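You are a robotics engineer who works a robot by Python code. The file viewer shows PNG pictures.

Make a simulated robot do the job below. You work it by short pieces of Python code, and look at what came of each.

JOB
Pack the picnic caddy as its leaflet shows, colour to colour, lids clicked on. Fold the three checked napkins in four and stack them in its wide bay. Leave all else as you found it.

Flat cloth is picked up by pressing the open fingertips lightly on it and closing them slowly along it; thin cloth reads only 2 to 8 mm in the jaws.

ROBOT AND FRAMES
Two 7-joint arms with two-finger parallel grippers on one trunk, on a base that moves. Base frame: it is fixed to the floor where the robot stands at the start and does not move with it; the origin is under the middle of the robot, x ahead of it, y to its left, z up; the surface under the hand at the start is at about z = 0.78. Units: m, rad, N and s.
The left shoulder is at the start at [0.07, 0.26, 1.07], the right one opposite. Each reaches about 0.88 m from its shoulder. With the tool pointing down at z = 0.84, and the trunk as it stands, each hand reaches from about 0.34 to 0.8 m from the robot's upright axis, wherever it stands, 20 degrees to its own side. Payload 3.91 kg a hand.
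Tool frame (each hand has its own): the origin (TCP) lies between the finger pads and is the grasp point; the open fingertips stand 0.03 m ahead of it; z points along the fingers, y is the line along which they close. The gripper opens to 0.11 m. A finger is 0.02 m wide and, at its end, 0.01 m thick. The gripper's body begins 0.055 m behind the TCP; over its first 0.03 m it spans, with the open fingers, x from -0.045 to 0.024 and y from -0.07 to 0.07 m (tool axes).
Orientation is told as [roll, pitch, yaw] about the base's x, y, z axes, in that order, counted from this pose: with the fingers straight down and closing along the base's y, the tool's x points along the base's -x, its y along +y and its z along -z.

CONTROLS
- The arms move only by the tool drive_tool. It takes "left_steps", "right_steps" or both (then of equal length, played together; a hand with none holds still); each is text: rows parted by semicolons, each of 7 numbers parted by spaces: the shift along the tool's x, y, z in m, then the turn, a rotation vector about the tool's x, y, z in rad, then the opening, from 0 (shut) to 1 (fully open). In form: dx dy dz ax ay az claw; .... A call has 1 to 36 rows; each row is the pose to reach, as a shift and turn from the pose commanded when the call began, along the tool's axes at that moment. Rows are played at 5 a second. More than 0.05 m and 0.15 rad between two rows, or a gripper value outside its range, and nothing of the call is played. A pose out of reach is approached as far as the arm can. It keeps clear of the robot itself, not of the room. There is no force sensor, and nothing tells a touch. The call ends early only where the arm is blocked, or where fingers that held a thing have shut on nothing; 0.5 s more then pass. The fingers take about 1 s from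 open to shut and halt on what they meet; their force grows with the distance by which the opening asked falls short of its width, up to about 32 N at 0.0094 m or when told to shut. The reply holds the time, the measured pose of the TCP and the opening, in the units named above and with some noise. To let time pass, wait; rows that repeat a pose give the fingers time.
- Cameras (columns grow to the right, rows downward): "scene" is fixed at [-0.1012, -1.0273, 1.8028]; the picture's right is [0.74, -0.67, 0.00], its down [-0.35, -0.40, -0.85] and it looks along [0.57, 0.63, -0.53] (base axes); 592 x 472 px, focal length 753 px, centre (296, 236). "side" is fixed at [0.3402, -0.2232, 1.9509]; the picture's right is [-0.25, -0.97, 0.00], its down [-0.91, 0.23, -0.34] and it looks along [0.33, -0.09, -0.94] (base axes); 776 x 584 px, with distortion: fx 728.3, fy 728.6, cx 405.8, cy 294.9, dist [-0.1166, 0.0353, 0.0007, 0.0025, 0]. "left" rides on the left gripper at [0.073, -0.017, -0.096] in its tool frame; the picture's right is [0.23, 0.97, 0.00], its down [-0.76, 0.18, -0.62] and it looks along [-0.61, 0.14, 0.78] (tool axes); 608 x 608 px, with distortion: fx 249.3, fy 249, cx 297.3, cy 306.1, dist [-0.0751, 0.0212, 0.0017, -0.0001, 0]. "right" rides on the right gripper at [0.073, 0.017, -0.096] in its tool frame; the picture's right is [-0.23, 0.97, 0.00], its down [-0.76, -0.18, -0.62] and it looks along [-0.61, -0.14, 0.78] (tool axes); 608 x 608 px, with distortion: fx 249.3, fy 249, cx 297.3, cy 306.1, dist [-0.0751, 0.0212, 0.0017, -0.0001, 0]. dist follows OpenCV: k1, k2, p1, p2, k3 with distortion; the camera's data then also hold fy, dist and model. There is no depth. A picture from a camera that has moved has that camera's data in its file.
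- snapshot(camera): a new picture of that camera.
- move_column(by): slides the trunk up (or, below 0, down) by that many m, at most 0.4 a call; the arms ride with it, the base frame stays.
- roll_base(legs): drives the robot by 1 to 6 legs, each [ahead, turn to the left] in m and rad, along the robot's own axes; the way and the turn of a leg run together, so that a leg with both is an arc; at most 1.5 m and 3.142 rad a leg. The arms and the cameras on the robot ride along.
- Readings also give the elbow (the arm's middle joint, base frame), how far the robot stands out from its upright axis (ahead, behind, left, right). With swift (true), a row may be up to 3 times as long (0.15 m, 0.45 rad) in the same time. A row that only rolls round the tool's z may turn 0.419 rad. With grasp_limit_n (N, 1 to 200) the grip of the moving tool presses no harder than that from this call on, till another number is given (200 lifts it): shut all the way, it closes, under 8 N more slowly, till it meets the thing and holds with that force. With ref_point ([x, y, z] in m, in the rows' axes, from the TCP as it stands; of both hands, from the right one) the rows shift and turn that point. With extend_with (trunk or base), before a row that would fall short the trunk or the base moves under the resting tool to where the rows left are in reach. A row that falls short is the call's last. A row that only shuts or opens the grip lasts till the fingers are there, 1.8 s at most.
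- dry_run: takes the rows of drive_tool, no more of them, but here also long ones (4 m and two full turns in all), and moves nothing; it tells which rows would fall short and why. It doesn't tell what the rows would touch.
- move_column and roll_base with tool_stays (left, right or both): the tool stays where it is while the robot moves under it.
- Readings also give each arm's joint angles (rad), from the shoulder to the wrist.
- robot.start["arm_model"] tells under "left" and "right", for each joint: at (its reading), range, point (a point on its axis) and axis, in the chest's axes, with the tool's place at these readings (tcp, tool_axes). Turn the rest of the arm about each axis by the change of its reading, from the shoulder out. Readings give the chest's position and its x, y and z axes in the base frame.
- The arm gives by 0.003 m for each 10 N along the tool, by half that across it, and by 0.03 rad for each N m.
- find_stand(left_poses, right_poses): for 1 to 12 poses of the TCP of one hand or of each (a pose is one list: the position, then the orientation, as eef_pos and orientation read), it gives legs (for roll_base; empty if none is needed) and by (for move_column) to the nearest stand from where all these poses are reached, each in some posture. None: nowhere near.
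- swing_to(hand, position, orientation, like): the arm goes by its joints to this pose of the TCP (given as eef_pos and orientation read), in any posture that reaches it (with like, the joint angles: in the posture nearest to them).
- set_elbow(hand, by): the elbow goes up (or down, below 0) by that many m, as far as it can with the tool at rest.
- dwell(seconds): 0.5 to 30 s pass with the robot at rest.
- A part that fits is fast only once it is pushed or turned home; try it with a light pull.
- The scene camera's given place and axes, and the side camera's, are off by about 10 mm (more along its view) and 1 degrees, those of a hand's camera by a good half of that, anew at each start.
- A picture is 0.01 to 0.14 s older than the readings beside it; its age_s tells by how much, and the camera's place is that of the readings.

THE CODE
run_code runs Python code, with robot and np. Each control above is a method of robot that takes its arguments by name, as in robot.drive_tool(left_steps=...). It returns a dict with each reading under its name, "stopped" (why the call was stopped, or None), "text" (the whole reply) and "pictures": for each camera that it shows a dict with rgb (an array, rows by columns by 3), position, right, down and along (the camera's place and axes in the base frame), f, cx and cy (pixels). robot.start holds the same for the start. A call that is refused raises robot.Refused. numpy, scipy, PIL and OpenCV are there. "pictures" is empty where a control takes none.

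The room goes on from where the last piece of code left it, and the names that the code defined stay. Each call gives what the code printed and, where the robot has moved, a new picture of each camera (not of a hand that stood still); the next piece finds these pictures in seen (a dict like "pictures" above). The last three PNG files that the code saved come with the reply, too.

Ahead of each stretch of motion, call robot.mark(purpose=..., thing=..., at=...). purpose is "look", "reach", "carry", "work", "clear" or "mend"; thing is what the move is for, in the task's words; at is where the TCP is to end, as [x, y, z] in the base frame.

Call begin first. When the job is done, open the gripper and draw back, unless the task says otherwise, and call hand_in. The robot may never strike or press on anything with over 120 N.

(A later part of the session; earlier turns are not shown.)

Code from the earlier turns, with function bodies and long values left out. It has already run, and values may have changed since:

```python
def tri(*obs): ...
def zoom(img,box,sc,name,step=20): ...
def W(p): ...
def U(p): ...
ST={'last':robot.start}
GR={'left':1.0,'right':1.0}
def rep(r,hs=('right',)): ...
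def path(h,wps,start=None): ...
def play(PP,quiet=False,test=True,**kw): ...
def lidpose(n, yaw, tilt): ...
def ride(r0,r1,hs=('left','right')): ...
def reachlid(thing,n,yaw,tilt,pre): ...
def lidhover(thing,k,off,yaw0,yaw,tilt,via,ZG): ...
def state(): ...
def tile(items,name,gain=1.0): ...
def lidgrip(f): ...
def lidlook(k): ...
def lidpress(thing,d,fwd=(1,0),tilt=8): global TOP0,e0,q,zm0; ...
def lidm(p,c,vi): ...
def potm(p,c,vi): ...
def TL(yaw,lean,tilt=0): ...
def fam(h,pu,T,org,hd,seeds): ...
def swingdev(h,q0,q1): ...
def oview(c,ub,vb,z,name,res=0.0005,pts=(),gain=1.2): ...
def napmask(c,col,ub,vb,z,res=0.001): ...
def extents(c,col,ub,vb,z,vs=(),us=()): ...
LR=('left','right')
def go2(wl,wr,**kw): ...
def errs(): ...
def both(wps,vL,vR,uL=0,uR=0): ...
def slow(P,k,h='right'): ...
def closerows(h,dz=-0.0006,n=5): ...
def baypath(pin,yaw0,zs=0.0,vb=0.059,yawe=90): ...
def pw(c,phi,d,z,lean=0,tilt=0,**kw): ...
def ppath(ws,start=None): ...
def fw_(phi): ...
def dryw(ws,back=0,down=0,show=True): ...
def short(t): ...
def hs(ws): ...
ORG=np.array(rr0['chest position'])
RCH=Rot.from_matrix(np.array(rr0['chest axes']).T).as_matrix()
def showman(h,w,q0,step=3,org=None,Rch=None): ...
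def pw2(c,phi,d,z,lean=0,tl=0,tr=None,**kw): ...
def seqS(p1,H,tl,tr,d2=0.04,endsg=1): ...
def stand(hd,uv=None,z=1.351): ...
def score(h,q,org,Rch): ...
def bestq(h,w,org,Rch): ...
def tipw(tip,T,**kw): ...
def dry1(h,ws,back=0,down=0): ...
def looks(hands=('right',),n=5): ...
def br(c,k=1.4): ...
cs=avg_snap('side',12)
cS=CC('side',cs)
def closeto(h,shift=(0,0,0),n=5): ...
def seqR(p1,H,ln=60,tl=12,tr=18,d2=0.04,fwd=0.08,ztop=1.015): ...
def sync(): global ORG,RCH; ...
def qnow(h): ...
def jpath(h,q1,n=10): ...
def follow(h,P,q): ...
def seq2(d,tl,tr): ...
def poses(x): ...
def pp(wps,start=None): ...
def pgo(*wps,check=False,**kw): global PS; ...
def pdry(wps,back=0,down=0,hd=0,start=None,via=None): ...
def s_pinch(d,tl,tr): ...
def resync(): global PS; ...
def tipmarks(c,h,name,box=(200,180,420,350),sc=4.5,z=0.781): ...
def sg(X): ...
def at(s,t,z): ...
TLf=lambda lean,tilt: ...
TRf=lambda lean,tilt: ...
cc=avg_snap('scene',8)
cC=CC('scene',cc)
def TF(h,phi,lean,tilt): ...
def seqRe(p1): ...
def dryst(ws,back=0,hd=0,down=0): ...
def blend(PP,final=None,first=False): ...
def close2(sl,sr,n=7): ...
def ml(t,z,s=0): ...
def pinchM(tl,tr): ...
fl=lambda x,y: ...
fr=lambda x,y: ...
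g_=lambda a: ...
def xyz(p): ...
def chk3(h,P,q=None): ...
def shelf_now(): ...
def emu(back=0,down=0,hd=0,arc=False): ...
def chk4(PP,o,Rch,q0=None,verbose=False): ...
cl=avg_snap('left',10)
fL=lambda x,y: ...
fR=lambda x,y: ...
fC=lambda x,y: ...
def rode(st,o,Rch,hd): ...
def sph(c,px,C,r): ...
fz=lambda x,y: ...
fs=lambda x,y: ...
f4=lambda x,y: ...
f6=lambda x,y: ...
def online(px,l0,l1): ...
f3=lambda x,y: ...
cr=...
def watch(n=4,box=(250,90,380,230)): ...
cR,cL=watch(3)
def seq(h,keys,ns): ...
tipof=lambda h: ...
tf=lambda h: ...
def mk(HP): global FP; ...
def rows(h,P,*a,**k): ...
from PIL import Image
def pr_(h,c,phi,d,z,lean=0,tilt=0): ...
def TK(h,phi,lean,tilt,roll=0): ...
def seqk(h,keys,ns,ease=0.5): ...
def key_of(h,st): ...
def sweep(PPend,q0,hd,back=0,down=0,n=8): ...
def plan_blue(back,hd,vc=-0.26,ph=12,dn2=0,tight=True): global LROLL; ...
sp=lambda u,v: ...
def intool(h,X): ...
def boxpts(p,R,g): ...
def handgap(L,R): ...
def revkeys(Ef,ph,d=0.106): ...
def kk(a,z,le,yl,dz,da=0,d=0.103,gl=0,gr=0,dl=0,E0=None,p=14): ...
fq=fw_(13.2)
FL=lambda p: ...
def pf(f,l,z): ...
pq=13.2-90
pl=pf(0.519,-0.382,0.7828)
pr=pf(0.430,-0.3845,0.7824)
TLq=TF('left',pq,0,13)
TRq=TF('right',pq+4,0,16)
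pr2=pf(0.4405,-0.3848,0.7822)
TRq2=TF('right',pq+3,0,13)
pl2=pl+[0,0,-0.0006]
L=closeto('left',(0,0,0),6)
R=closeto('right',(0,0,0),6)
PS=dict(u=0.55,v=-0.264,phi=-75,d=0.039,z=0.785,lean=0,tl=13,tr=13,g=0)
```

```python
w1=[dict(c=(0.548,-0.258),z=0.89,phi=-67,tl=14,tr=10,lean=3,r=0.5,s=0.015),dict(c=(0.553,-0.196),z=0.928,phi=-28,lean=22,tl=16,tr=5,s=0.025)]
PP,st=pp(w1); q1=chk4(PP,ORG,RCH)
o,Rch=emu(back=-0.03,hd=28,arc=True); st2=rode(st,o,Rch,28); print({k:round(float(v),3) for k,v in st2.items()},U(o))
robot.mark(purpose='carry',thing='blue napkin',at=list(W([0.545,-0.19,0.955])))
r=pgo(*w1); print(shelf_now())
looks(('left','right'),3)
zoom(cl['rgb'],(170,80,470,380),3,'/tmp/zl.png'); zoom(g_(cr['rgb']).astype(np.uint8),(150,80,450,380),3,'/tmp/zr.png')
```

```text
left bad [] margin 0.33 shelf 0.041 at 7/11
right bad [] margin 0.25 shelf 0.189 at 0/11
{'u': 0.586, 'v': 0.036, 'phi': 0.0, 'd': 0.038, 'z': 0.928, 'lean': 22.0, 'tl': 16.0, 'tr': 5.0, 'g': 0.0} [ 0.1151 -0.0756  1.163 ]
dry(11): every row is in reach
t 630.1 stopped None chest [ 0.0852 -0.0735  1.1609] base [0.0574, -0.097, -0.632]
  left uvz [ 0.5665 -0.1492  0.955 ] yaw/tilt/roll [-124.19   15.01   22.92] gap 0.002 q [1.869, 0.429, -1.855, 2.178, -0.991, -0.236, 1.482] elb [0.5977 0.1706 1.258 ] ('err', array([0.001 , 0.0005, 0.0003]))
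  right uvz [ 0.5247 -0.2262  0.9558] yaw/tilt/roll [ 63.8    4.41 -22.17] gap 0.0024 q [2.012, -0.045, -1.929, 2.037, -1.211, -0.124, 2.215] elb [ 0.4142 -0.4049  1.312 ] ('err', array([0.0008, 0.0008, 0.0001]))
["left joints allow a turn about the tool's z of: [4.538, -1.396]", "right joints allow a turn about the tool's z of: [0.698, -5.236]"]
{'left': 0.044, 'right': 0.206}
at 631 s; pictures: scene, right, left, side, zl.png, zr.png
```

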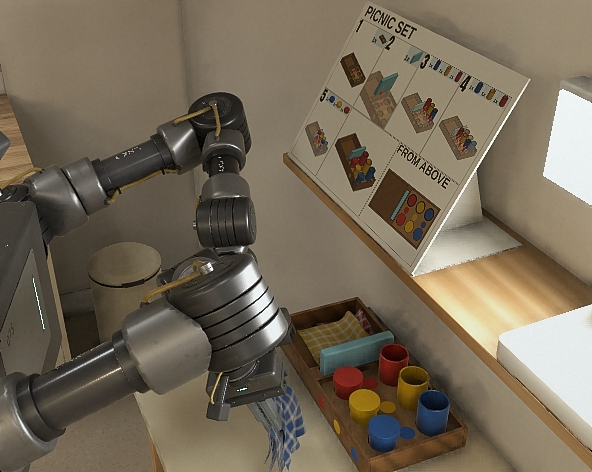

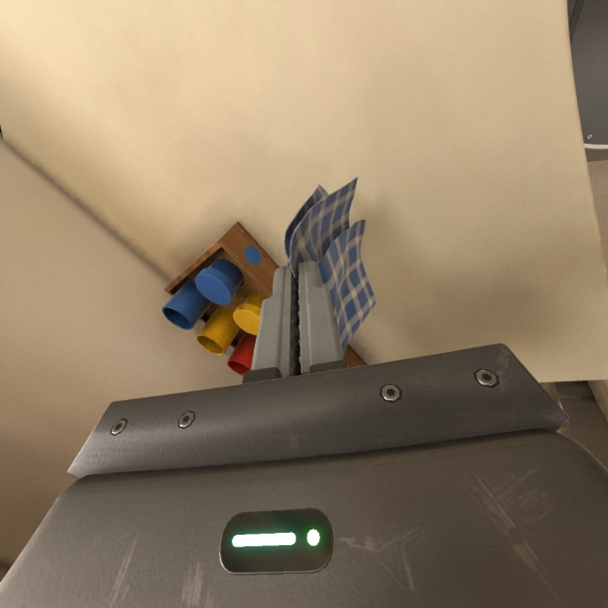

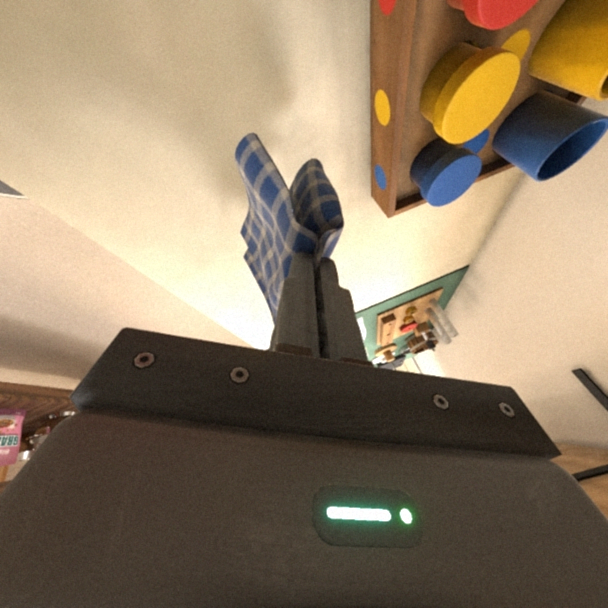

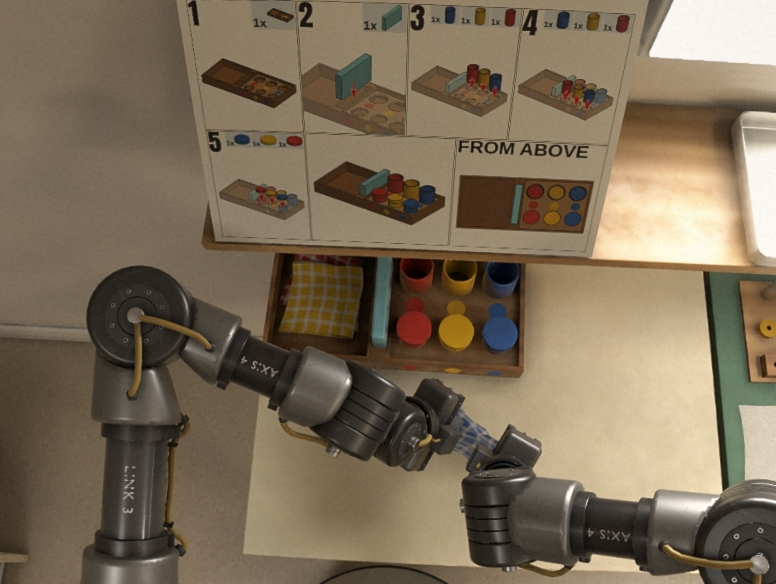

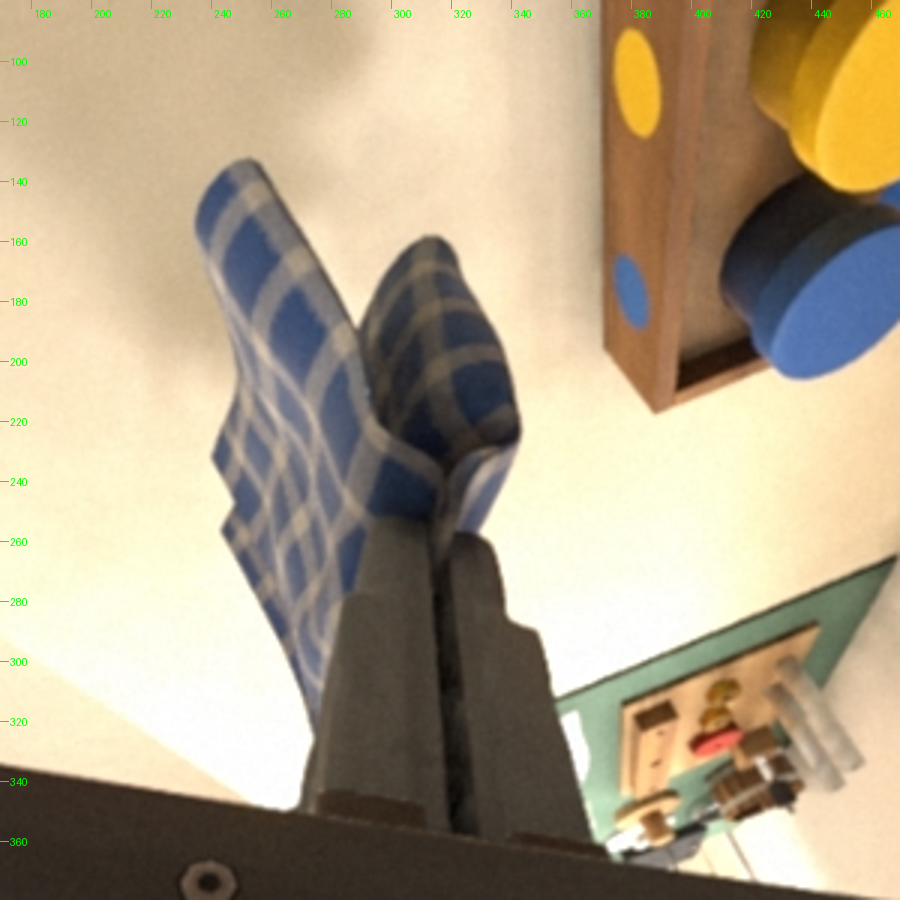

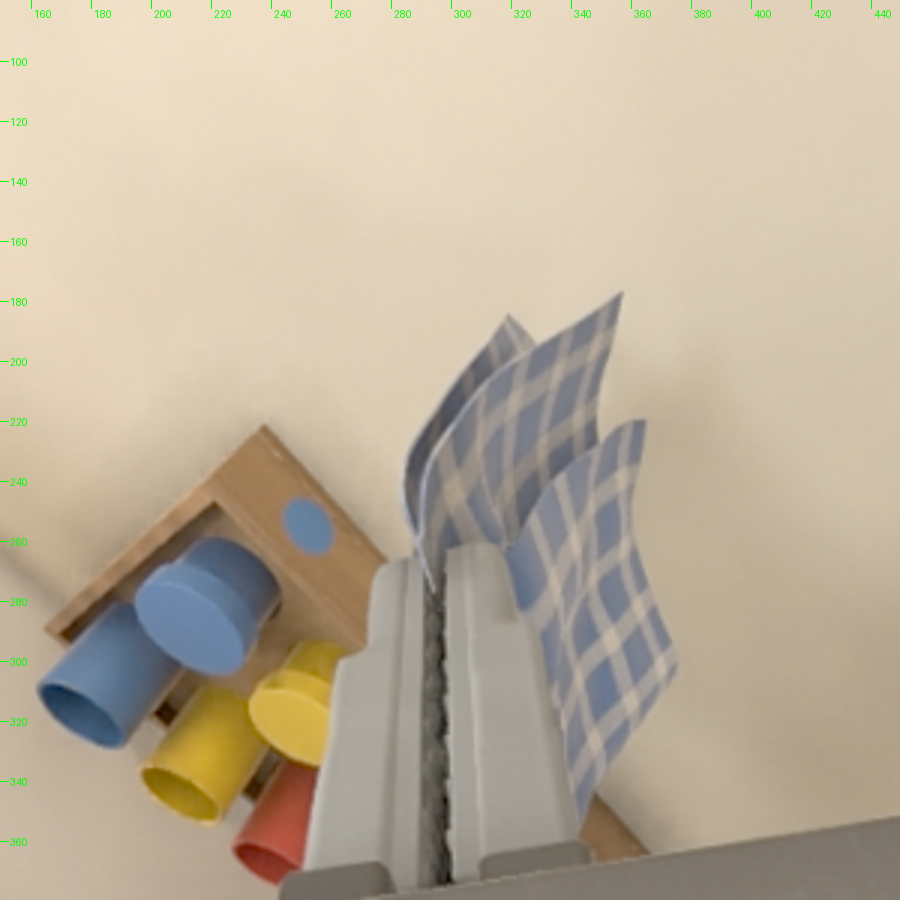

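```python
robot.mark(purpose='carry',thing='blue napkin',at=list(W([0.575,0.036,0.955])))
o,Rch=emu(back=-0.03,hd=28,arc=True); st2=rode(PS,o,Rch,28)
r=robot.roll_base(legs=[[0.03,float(np.radians(28))]]); ST['last']=r; print(r['stopped']); PS=dict(st2); resync(); PS['g']=0
for h in LR: GR[h]=0
rep(r,LR); print(shelf_now())
looks(('left','right'),4)
zoom(cl['rgb'],(200,90,540,380),3,'/tmp/zl.png'); zoom(g_(cr['rgb']).astype(np.uint8),(120,130,420,380),3.2,'/tmp/zr.png')
zoom(g_(cc['rgb']).astype(np.uint8),(200,280,400,410),5,'/tmp/zc.png')
vb=0.061
w2=[dict(c=(0.665,vb),z=0.897,phi=0,lean=28,r=0.4,s=0.015),dict(c=(0.735,vb),z=0.863,lean=31,r=0.4,s=0.015),dict(c=(0.783,vb),z=0.849,lean=31,s=0.012),dict(c=(0.815,vb),z=0.828,lean=28,s=0.01)]
w3=[dict(c=(0.822,vb),z=0.829,g=0.02,lean=29),dict(c=(0.845,vb),z=0.838,lean=34),dict(c=(0.850,vb),z=0.858,lean=40),dict(c=(0.80,vb),z=0.868,lean=40),dict(c=(0.69,vb),z=0.885,lean=30)]
PP2,_=pp(w2+w3); chk4(PP2,ORG,RCH)
```

```text
None
{'u': 0.5864, 'v': 0.0354, 'phi': -0.2209, 'd': 0.0384, 'z': 0.9276, 'lean': 22.0562, 'tl': 16.4882, 'tr': 4.7897, 'g': 0.0} res 0.0003
t 633.4 stopped None chest [ 0.1148 -0.0752  1.1609] base [0.0851, -0.1077, -0.149]
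  left uvz [0.5761 0.0824 0.9545] yaw/tilt/roll [-96.46  15.3   22.92] gap 0.002 q [1.866, 0.433, -1.854, 2.176, -0.986, -0.234, 1.475] elb [0.4536 0.3819 1.256 ] ('err', array([0., 0., 0.]))
  right uvz [ 0.5746 -0.0054  0.9551] yaw/tilt/roll [ 91.64   4.41 -22.12] gap 0.0024 q [2.011, -0.045, -1.929, 2.037, -1.213, -0.124, 2.217] elb [ 0.5606 -0.2149  1.312 ] ('err', array([0., 0., 0.]))
{'left': 0.154, 'right': 0.081}
left bad [] margin 0.36 shelf 0.044 at 19/39
right bad [] margin 0.30 shelf 0.017 at 28/39
at 635 s; pictures: scene, right, left, side, zl.png, zr.png, zc.png
```

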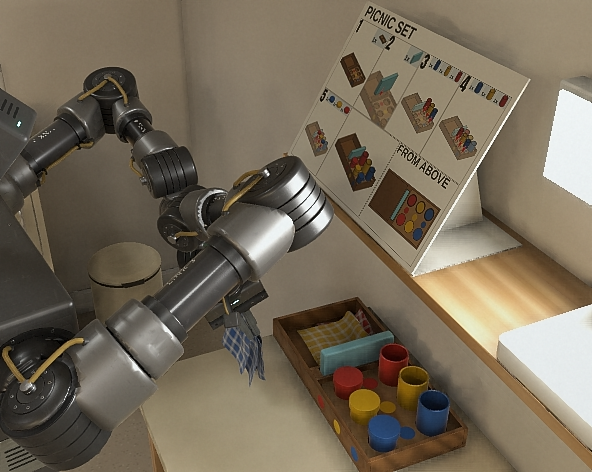

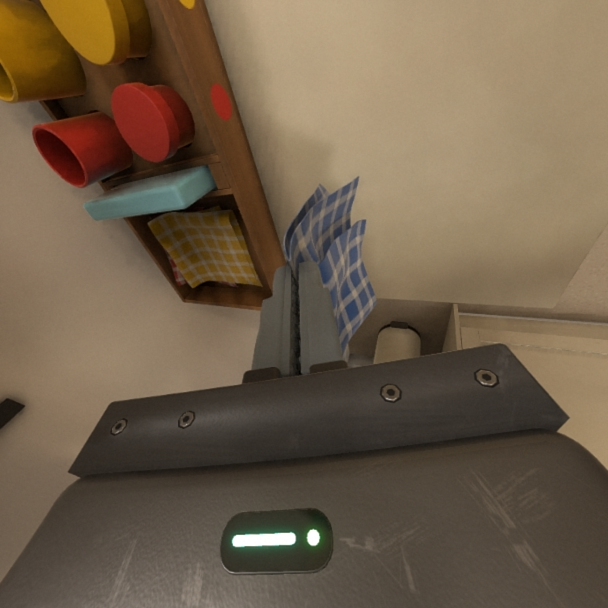

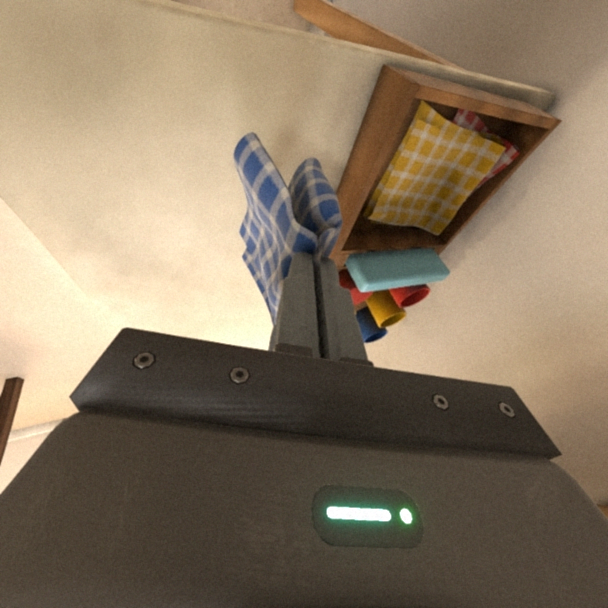

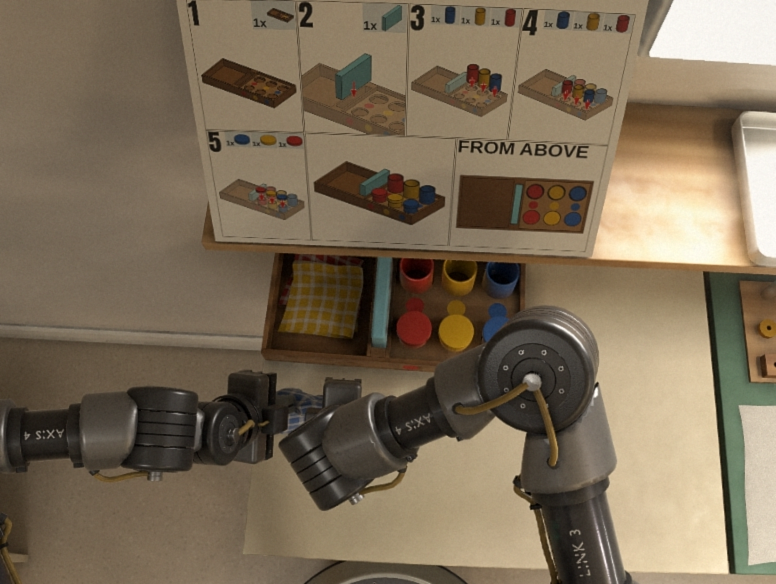

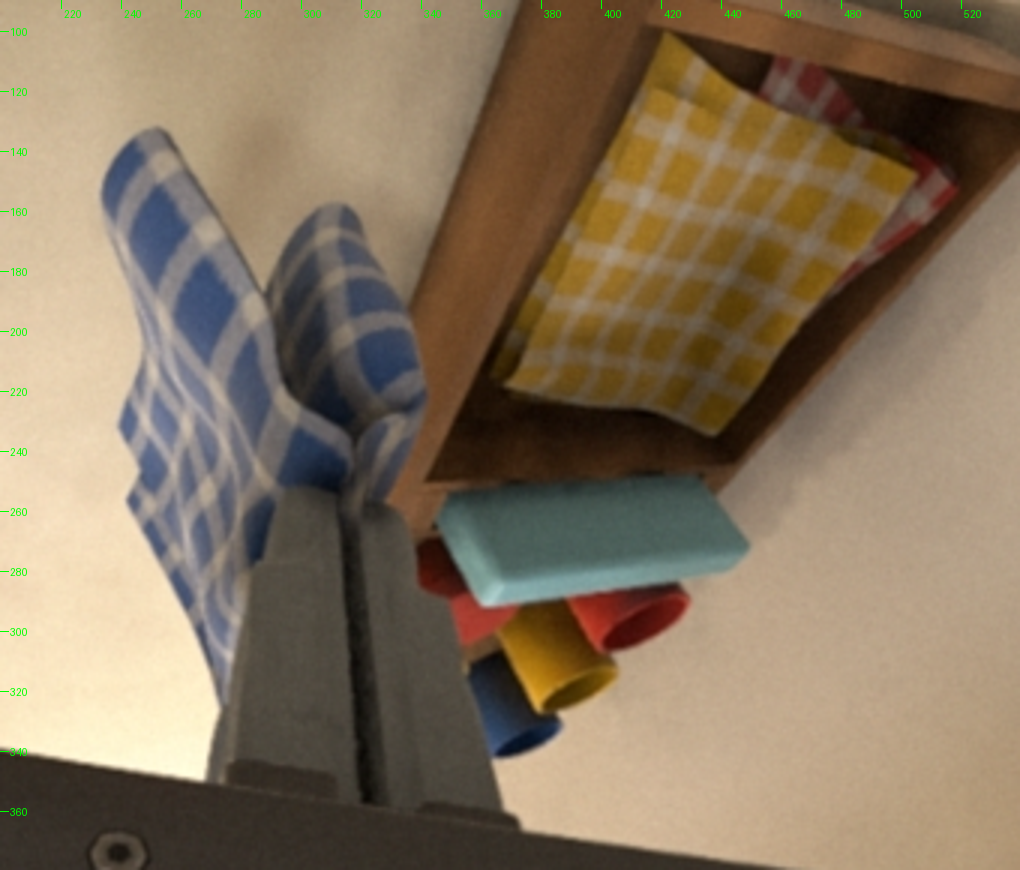

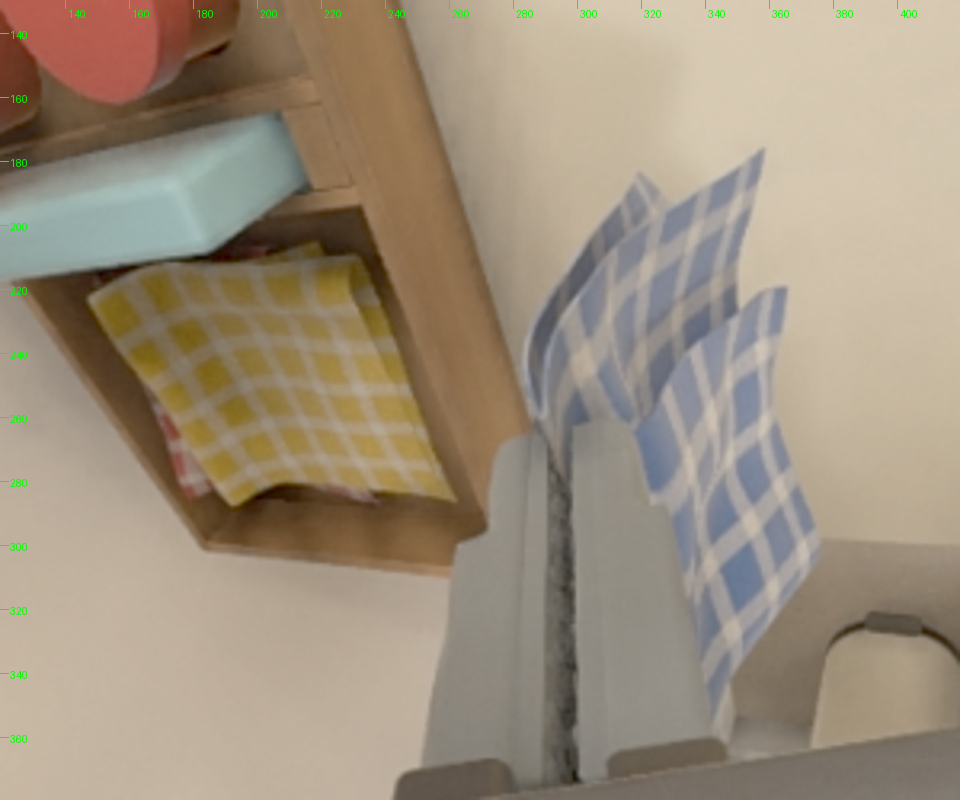

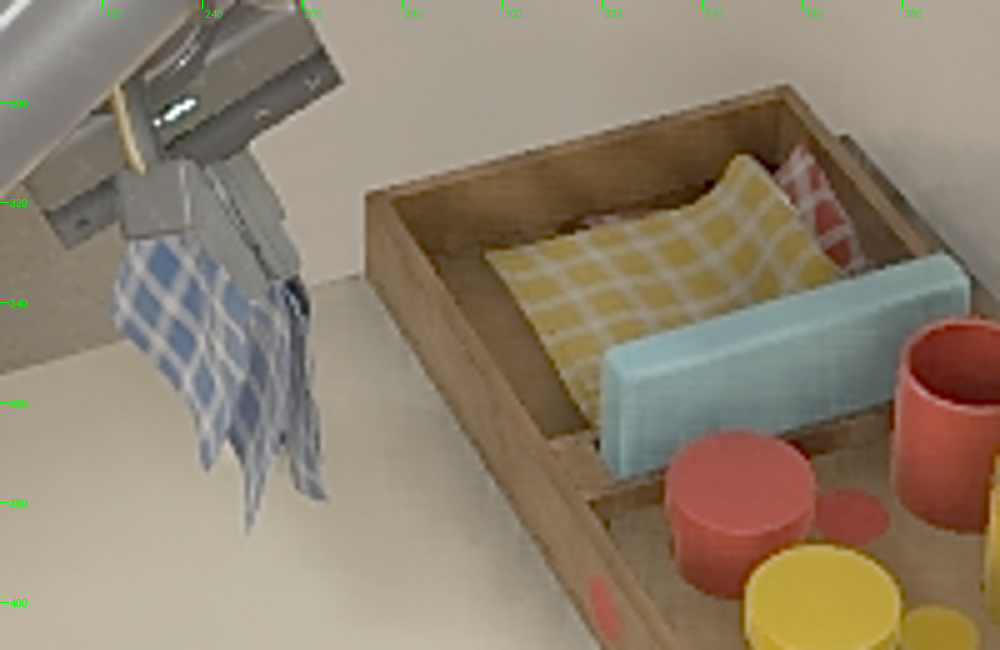

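```python
for nm,obs in (('rear crease end',((cL,(243,138)),(cR,(376,302)))),('rear lower corner',((cR,(358,176)),(cC,(249,385)))),('rear upper corner',((cR,(365,219)),(cC,(241,373)))),('front lower corner',((cR,(320,184)),(cC,(264,379)))),
  ('Y near left',((cL,(422,100)),(cR,(262,285)))),('Y far left',((cL,(505,147)),(cR,(192,287)))),('Y far right',((cL,(438,235)),(cR,(147,223)))),('Y near right',((cL,(366,218)),(cR,(231,210))))):
    X,e=tri(*obs); print(nm,U(X).round(4),np.round(e,4))
print(tipof('left'),tipof('right'))
```

```text
rear crease end [0.5602 0.103  0.8349] [0.0021 0.0021]
rear lower corner [ 0.5692 -0.023   0.8241] [0.0003 0.0003]
rear upper corner [0.5664 0.0134 0.8244] [0. 0.]
front lower corner [ 0.6002 -0.0209  0.8261] [0.0005 0.0005]
Y near left [0.7336 0.1303 0.7869] [0.0005 0.0005]
Y far left [0.8438 0.1138 0.8181] [0.001 0.001]
Y far right [ 0.8384 -0.0027  0.8261] [0.0006 0.0006]
Y near right [0.7256 0.0055 0.7975] [0.001 0.001]
[0.5869 0.0738 0.9278] [ 0.5859 -0.0029  0.9274]
at 635 s; pictures: none, as the robot has not moved
```

```python
vb=0.058
w2=[dict(c=(0.655,vb),z=0.90,phi=0,lean=28,r=0.4,s=0.015),dict(c=(0.735,vb),z=0.863,lean=31,r=0.4,s=0.015),dict(c=(0.787,vb),z=0.848,lean=31,s=0.012)]
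robot.mark(purpose='carry',thing='blue napkin',at=list(W([0.80,vb,0.853])))
r=pgo(*w2,check=True); print(shelf_now())
looks(('left','right'),3)
Image.fromarray(np.hstack([g_(cl['rgb']),g_(cr['rgb'])]).astype(np.uint8)).save('/tmp/h.png')
zoom(g_(cc['rgb']).astype(np.uint8),(250,260,420,410),5,'/tmp/zc.png')
```

```text
rows 17 bad [] margin 0.36 shelf 0.047 elbow z 1.14
rows 17 bad [] margin 0.31 shelf 0.023 elbow z 1.19
dry(17): every row is in reach
t 638.7 stopped None chest [ 0.1146 -0.0755  1.1615] base [0.0851, -0.1077, -0.149]
  left uvz [0.7718 0.1043 0.8725] yaw/tilt/roll [-98.69  14.09  32.09] gap 0.002 q [1.614, 0.307, -1.927, 1.408, -0.682, -0.15, 0.841] elb [0.488  0.3417 1.167 ] ('err', array([-0.0004, -0.0006, -0.0002]))
  right uvz [0.7713 0.017  0.8738] yaw/tilt/roll [ 92.62   4.01 -31.11] gap 0.0024 q [1.766, -0.075, -2.18, 1.321, -0.937, -0.208, 1.585] elb [ 0.585  -0.2025  1.217 ] ('err', array([-0.0004, -0.0002,  0.0002]))
["left joints allow a turn about the tool's z of: [4.189, -2.967]", "right joints allow a turn about the tool's z of: [1.92, -4.712]"]
{'left': 0.047, 'right': 0.029}
at 639 s; pictures: scene, right, left, side, h.png, zc.png
```

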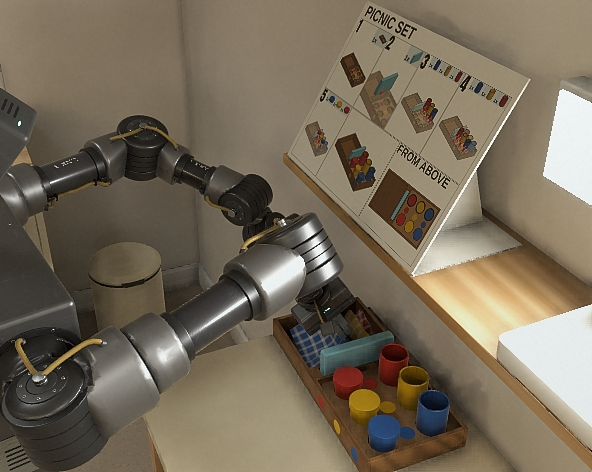

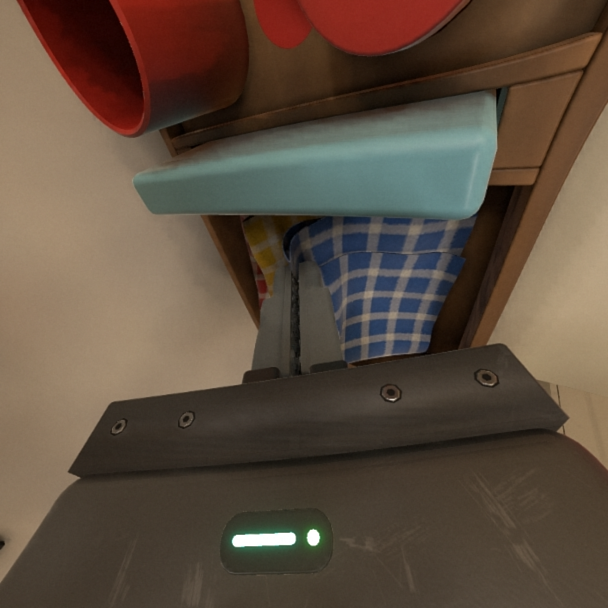

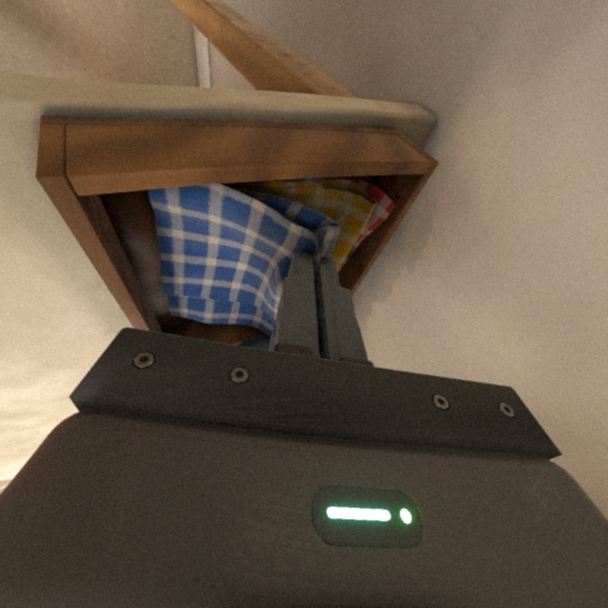

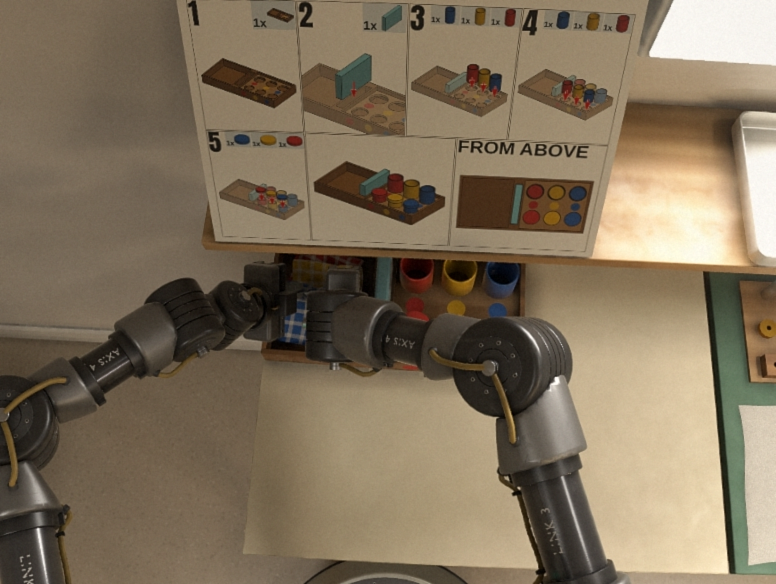

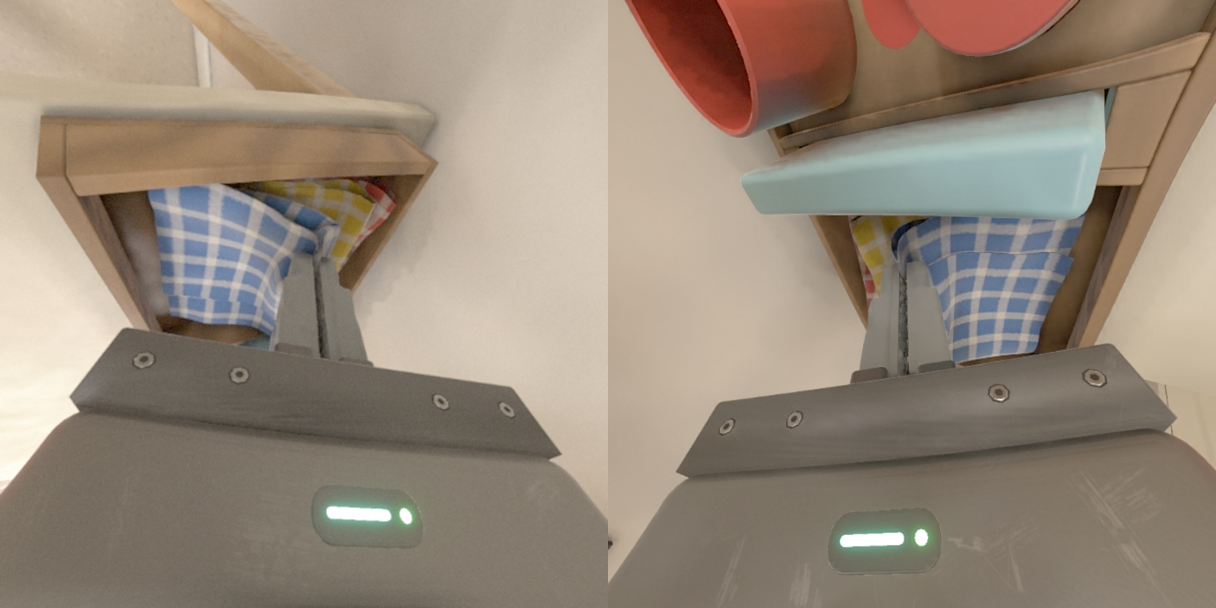

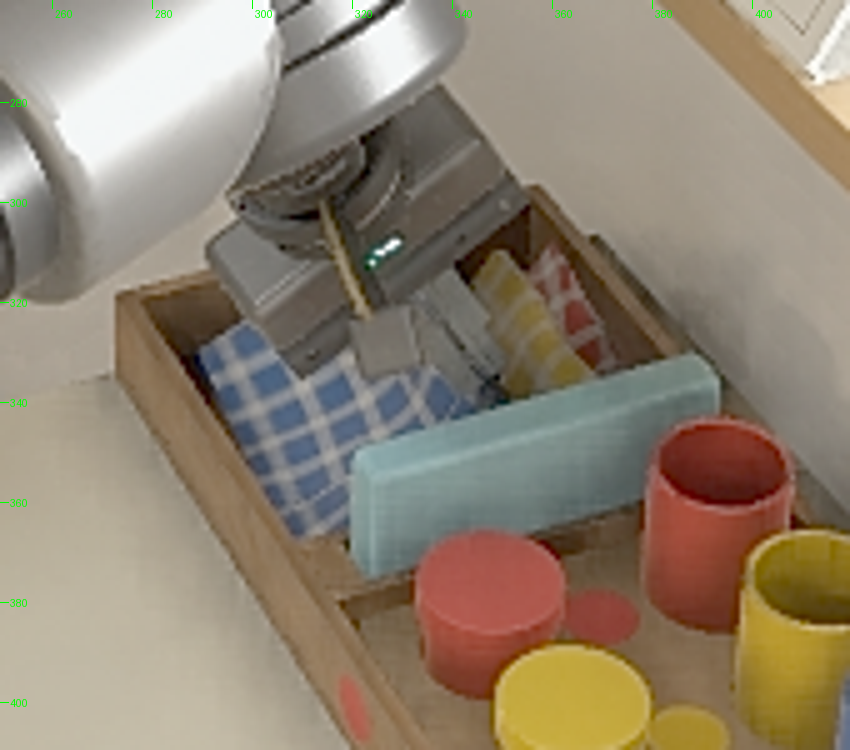

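```python
r=pgo(dict(c=(0.818,vb),z=0.826,lean=28,s=0.009),check=True); print(shelf_now())
robot.mark(purpose='clear',thing='blue napkin',at=list(W([0.665,vb,0.915])))
w3=[dict(c=(0.825,vb),z=0.828,g=0.02,lean=29,n=4),dict(c=(0.846,vb),z=0.837,lean=34,s=0.008,r=0.3),dict(c=(0.851,vb),z=0.858,lean=41,s=0.01,r=0.3),dict(c=(0.80,vb),z=0.870,lean=41,s=0.025,r=0.4),dict(c=(0.675,vb),z=0.89,lean=29,s=0.03)]
r=pgo(*w3,check=True); print(shelf_now())
looks(('left','right'),5)
zoom(g_(cl['rgb']).astype(np.uint8),(250,100,500,320),4,'/tmp/zl.png')
zoom(g_(cc['rgb']).astype(np.uint8),(250,260,420,410),5,'/tmp/zc.png')
oview(dict(cS,rgb=g_(cs['rgb'])),(0.66,0.90),(-0.08,0.18),0.81,'/tmp/o.png',res=0.0004,gain=1)
```

```text
rows 5 bad [] margin 0.63 shelf 0.043 elbow z 1.13
rows 5 bad [] margin 0.36 shelf 0.018 elbow z 1.16
dry(5): every row is in reach
t 640.3 stopped None chest [ 0.1146 -0.0755  1.1617] base [0.0851, -0.1077, -0.149]
  left uvz [0.8041 0.1042 0.8514] yaw/tilt/roll [-98.18  14.73  29.22] gap 0.002 q [1.569, 0.211, -1.943, 1.155, -0.679, 0.003, 0.763] elb [0.5004 0.3079 1.15  ] ('err', array([-0.0004, -0.0007,  0.    ]))
  right uvz [0.8036 0.0167 0.8524] yaw/tilt/roll [ 92.33   4.3  -28.3 ] gap 0.0024 q [1.674, -0.084, -2.152, 1.096, -0.916, -0.122, 1.41] elb [ 0.5878 -0.1984  1.184 ] ('err', array([-0.0004, -0.0004,  0.    ]))
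["left joints allow a turn about the tool's z of: [4.189, -4.363]", "right joints allow a turn about the tool's z of: [4.712, -4.712]"]
{'left': 0.045, 'right': 0.02}
rows 16 bad [] margin 0.48 shelf 0.044 elbow z 1.12
rows 16 bad [] margin 0.28 shelf 0.018 elbow z 1.15
dry(16): every row is in reach
t 643.9 stopped None chest [ 0.1146 -0.0755  1.161 ] base [0.0851, -0.1077, -0.149]
  left uvz [0.6609 0.1046 0.915 ] yaw/tilt/roll [-98.29  14.21  30.08] gap 0.0201 q [1.733, 0.456, -1.897, 1.911, -0.838, -0.319, 1.129] elb [0.4589 0.3911 1.209 ] ('err', array([-0.0001, -0.0003, -0.0002]))
  right uvz [0.6603 0.0166 0.9164] yaw/tilt/roll [ 92.45   4.3  -29.28] gap 0.0204 q [1.838, -0.045, -1.965, 1.737, -1.23, -0.307, 1.93] elb [ 0.5815 -0.2111  1.249 ] ('err', array([-0.0002, -0.0005,  0.0003]))
["left joints allow a turn about the tool's z of: [4.363, -1.92]", "right joints allow a turn about the tool's z of: [1.047, -4.189]"]
{'left': 0.099, 'right': 0.061}
at 644 s; pictures: scene, right, left, side, zl.png, zc.png, o.png
```

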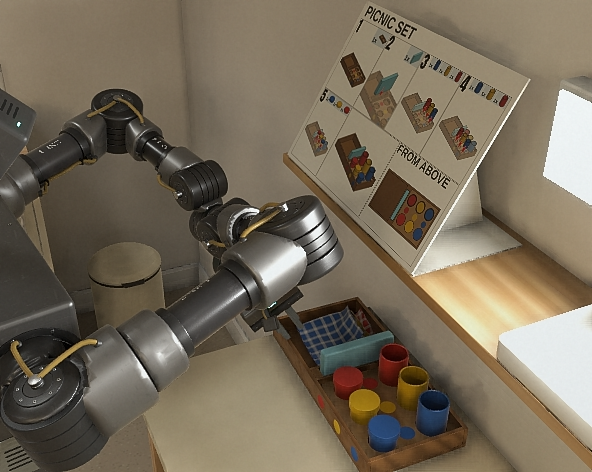

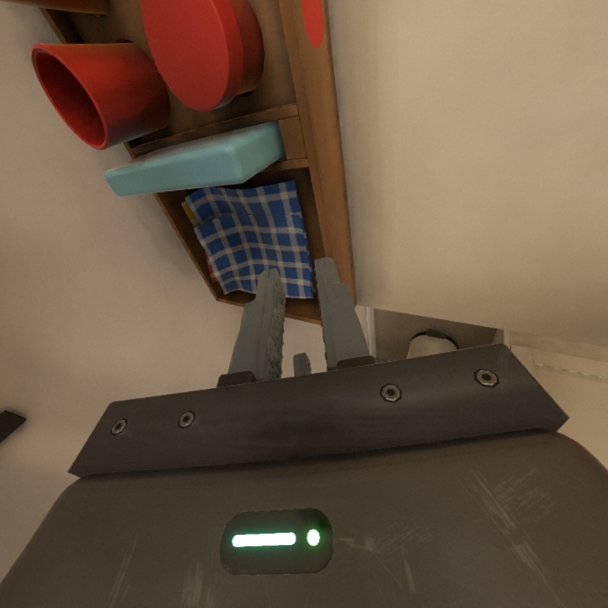

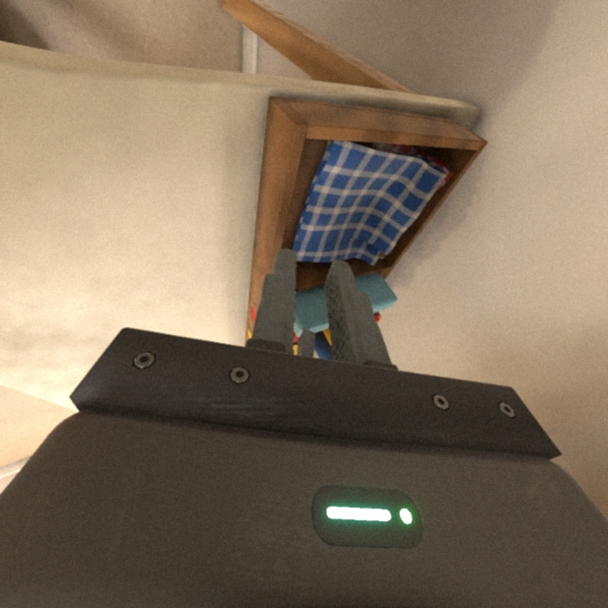

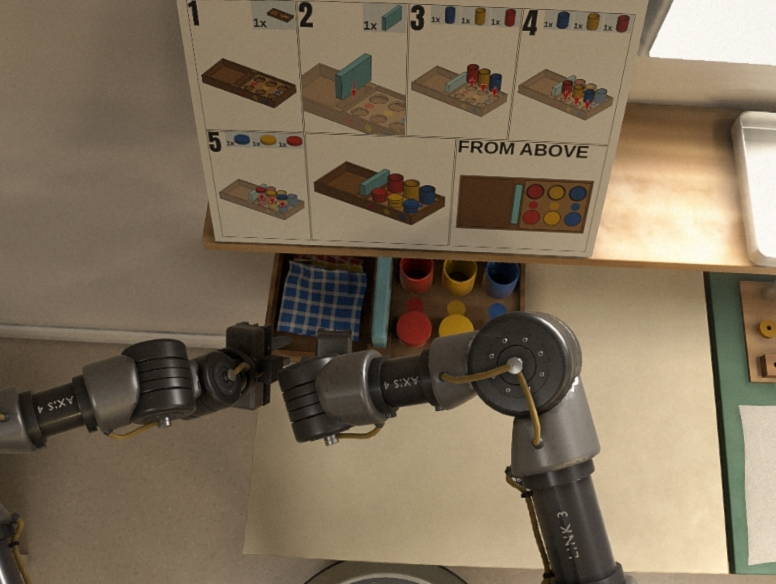

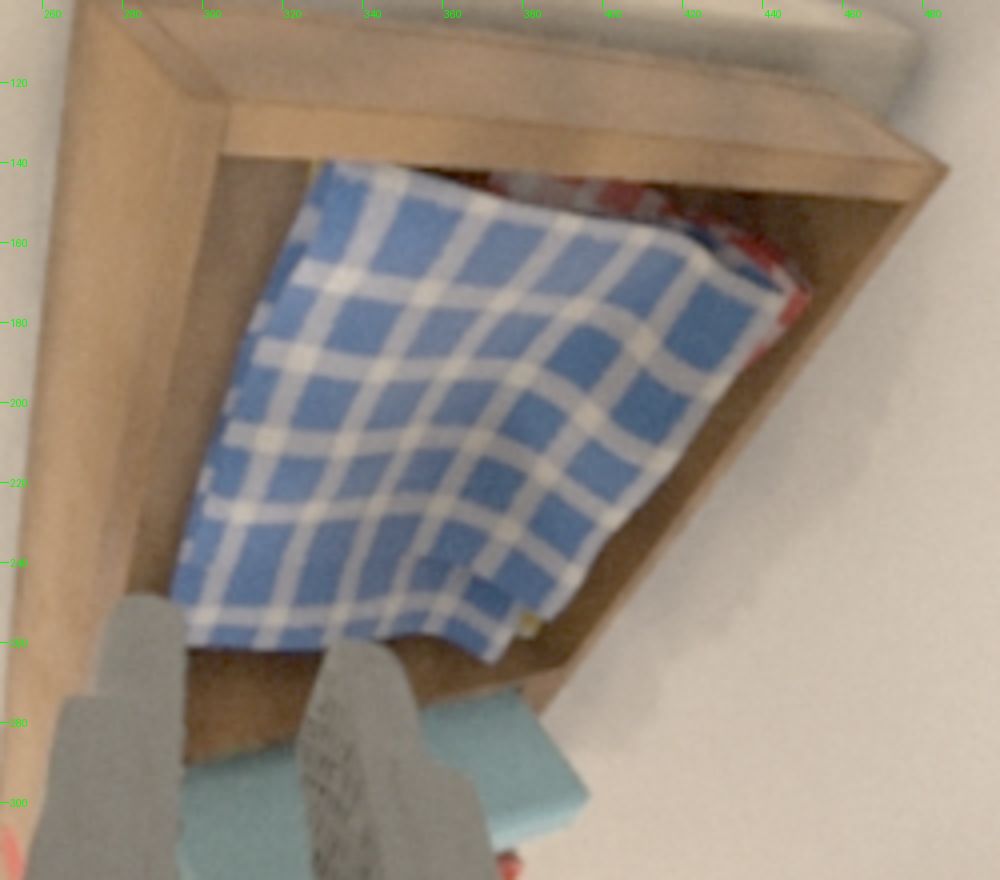

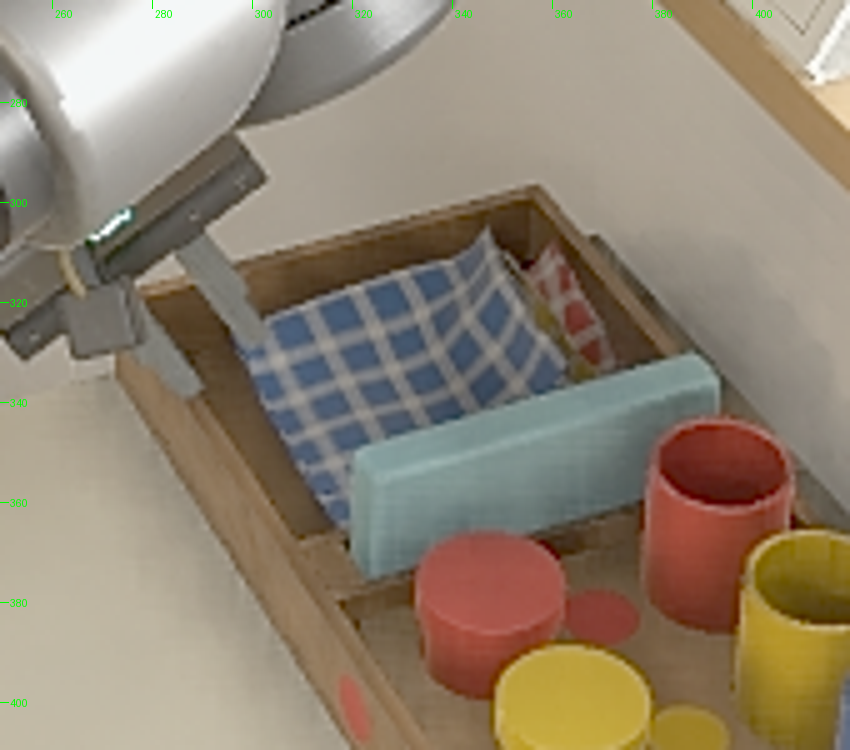

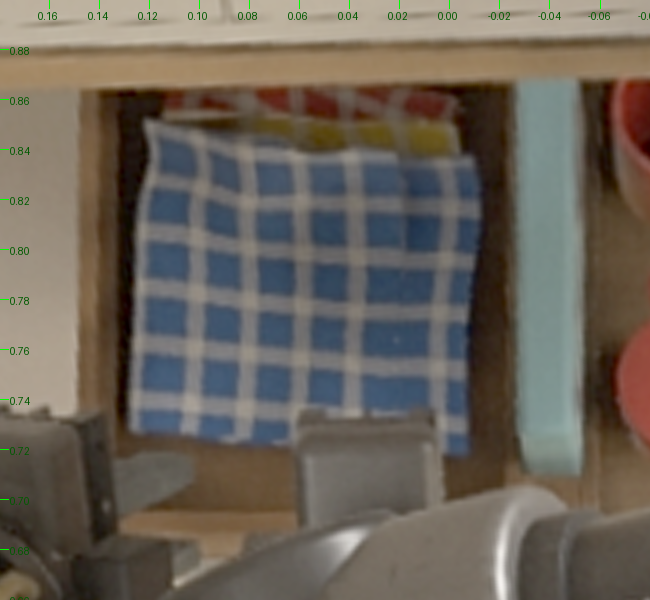

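```python
looks(('left','right'),10)
zoom(g_(cr['rgb']).astype(np.uint8),(160,160,340,320),6,'/tmp/zr.png',step=10)
zoom(g_(cl['rgb']).astype(np.uint8),(280,125,470,280),5.5,'/tmp/zl.png',step=10)
zoom(g_(cs['rgb']).astype(np.uint8),(265,245,385,350),9,'/tmp/zs.png',step=10)
for nm,obs in (('far left',((cL,(446,174)),(cC,(347,305.5)))),('far left S',((cS,(289,260)),(cC,(347,305.5)))),('far right',((cL,(372,265)),(cS,(364,272)))),('near left',((cL,(330,140)),(cR,(312,298)))),('near right',((cR,(295,180)),(cS,(359,339))))):
    X,e=tri(*obs); print(nm,U(X).round(4),np.round(e,4))
```

```text
far left [0.8438 0.1169 0.8286] [0.0001 0.0001]
far left S [0.845  0.1186 0.827 ] [0.0002 0.0002]
far right [ 0.8309 -0.0091  0.8241] [0.0022 0.0022]
near left [0.7293 0.128  0.8008] [0.0027 0.0027]
near right [ 0.7254 -0.0052  0.7928] [0.002 0.002]
at 644 s; pictures: zr.png, zl.png, zs.png
```

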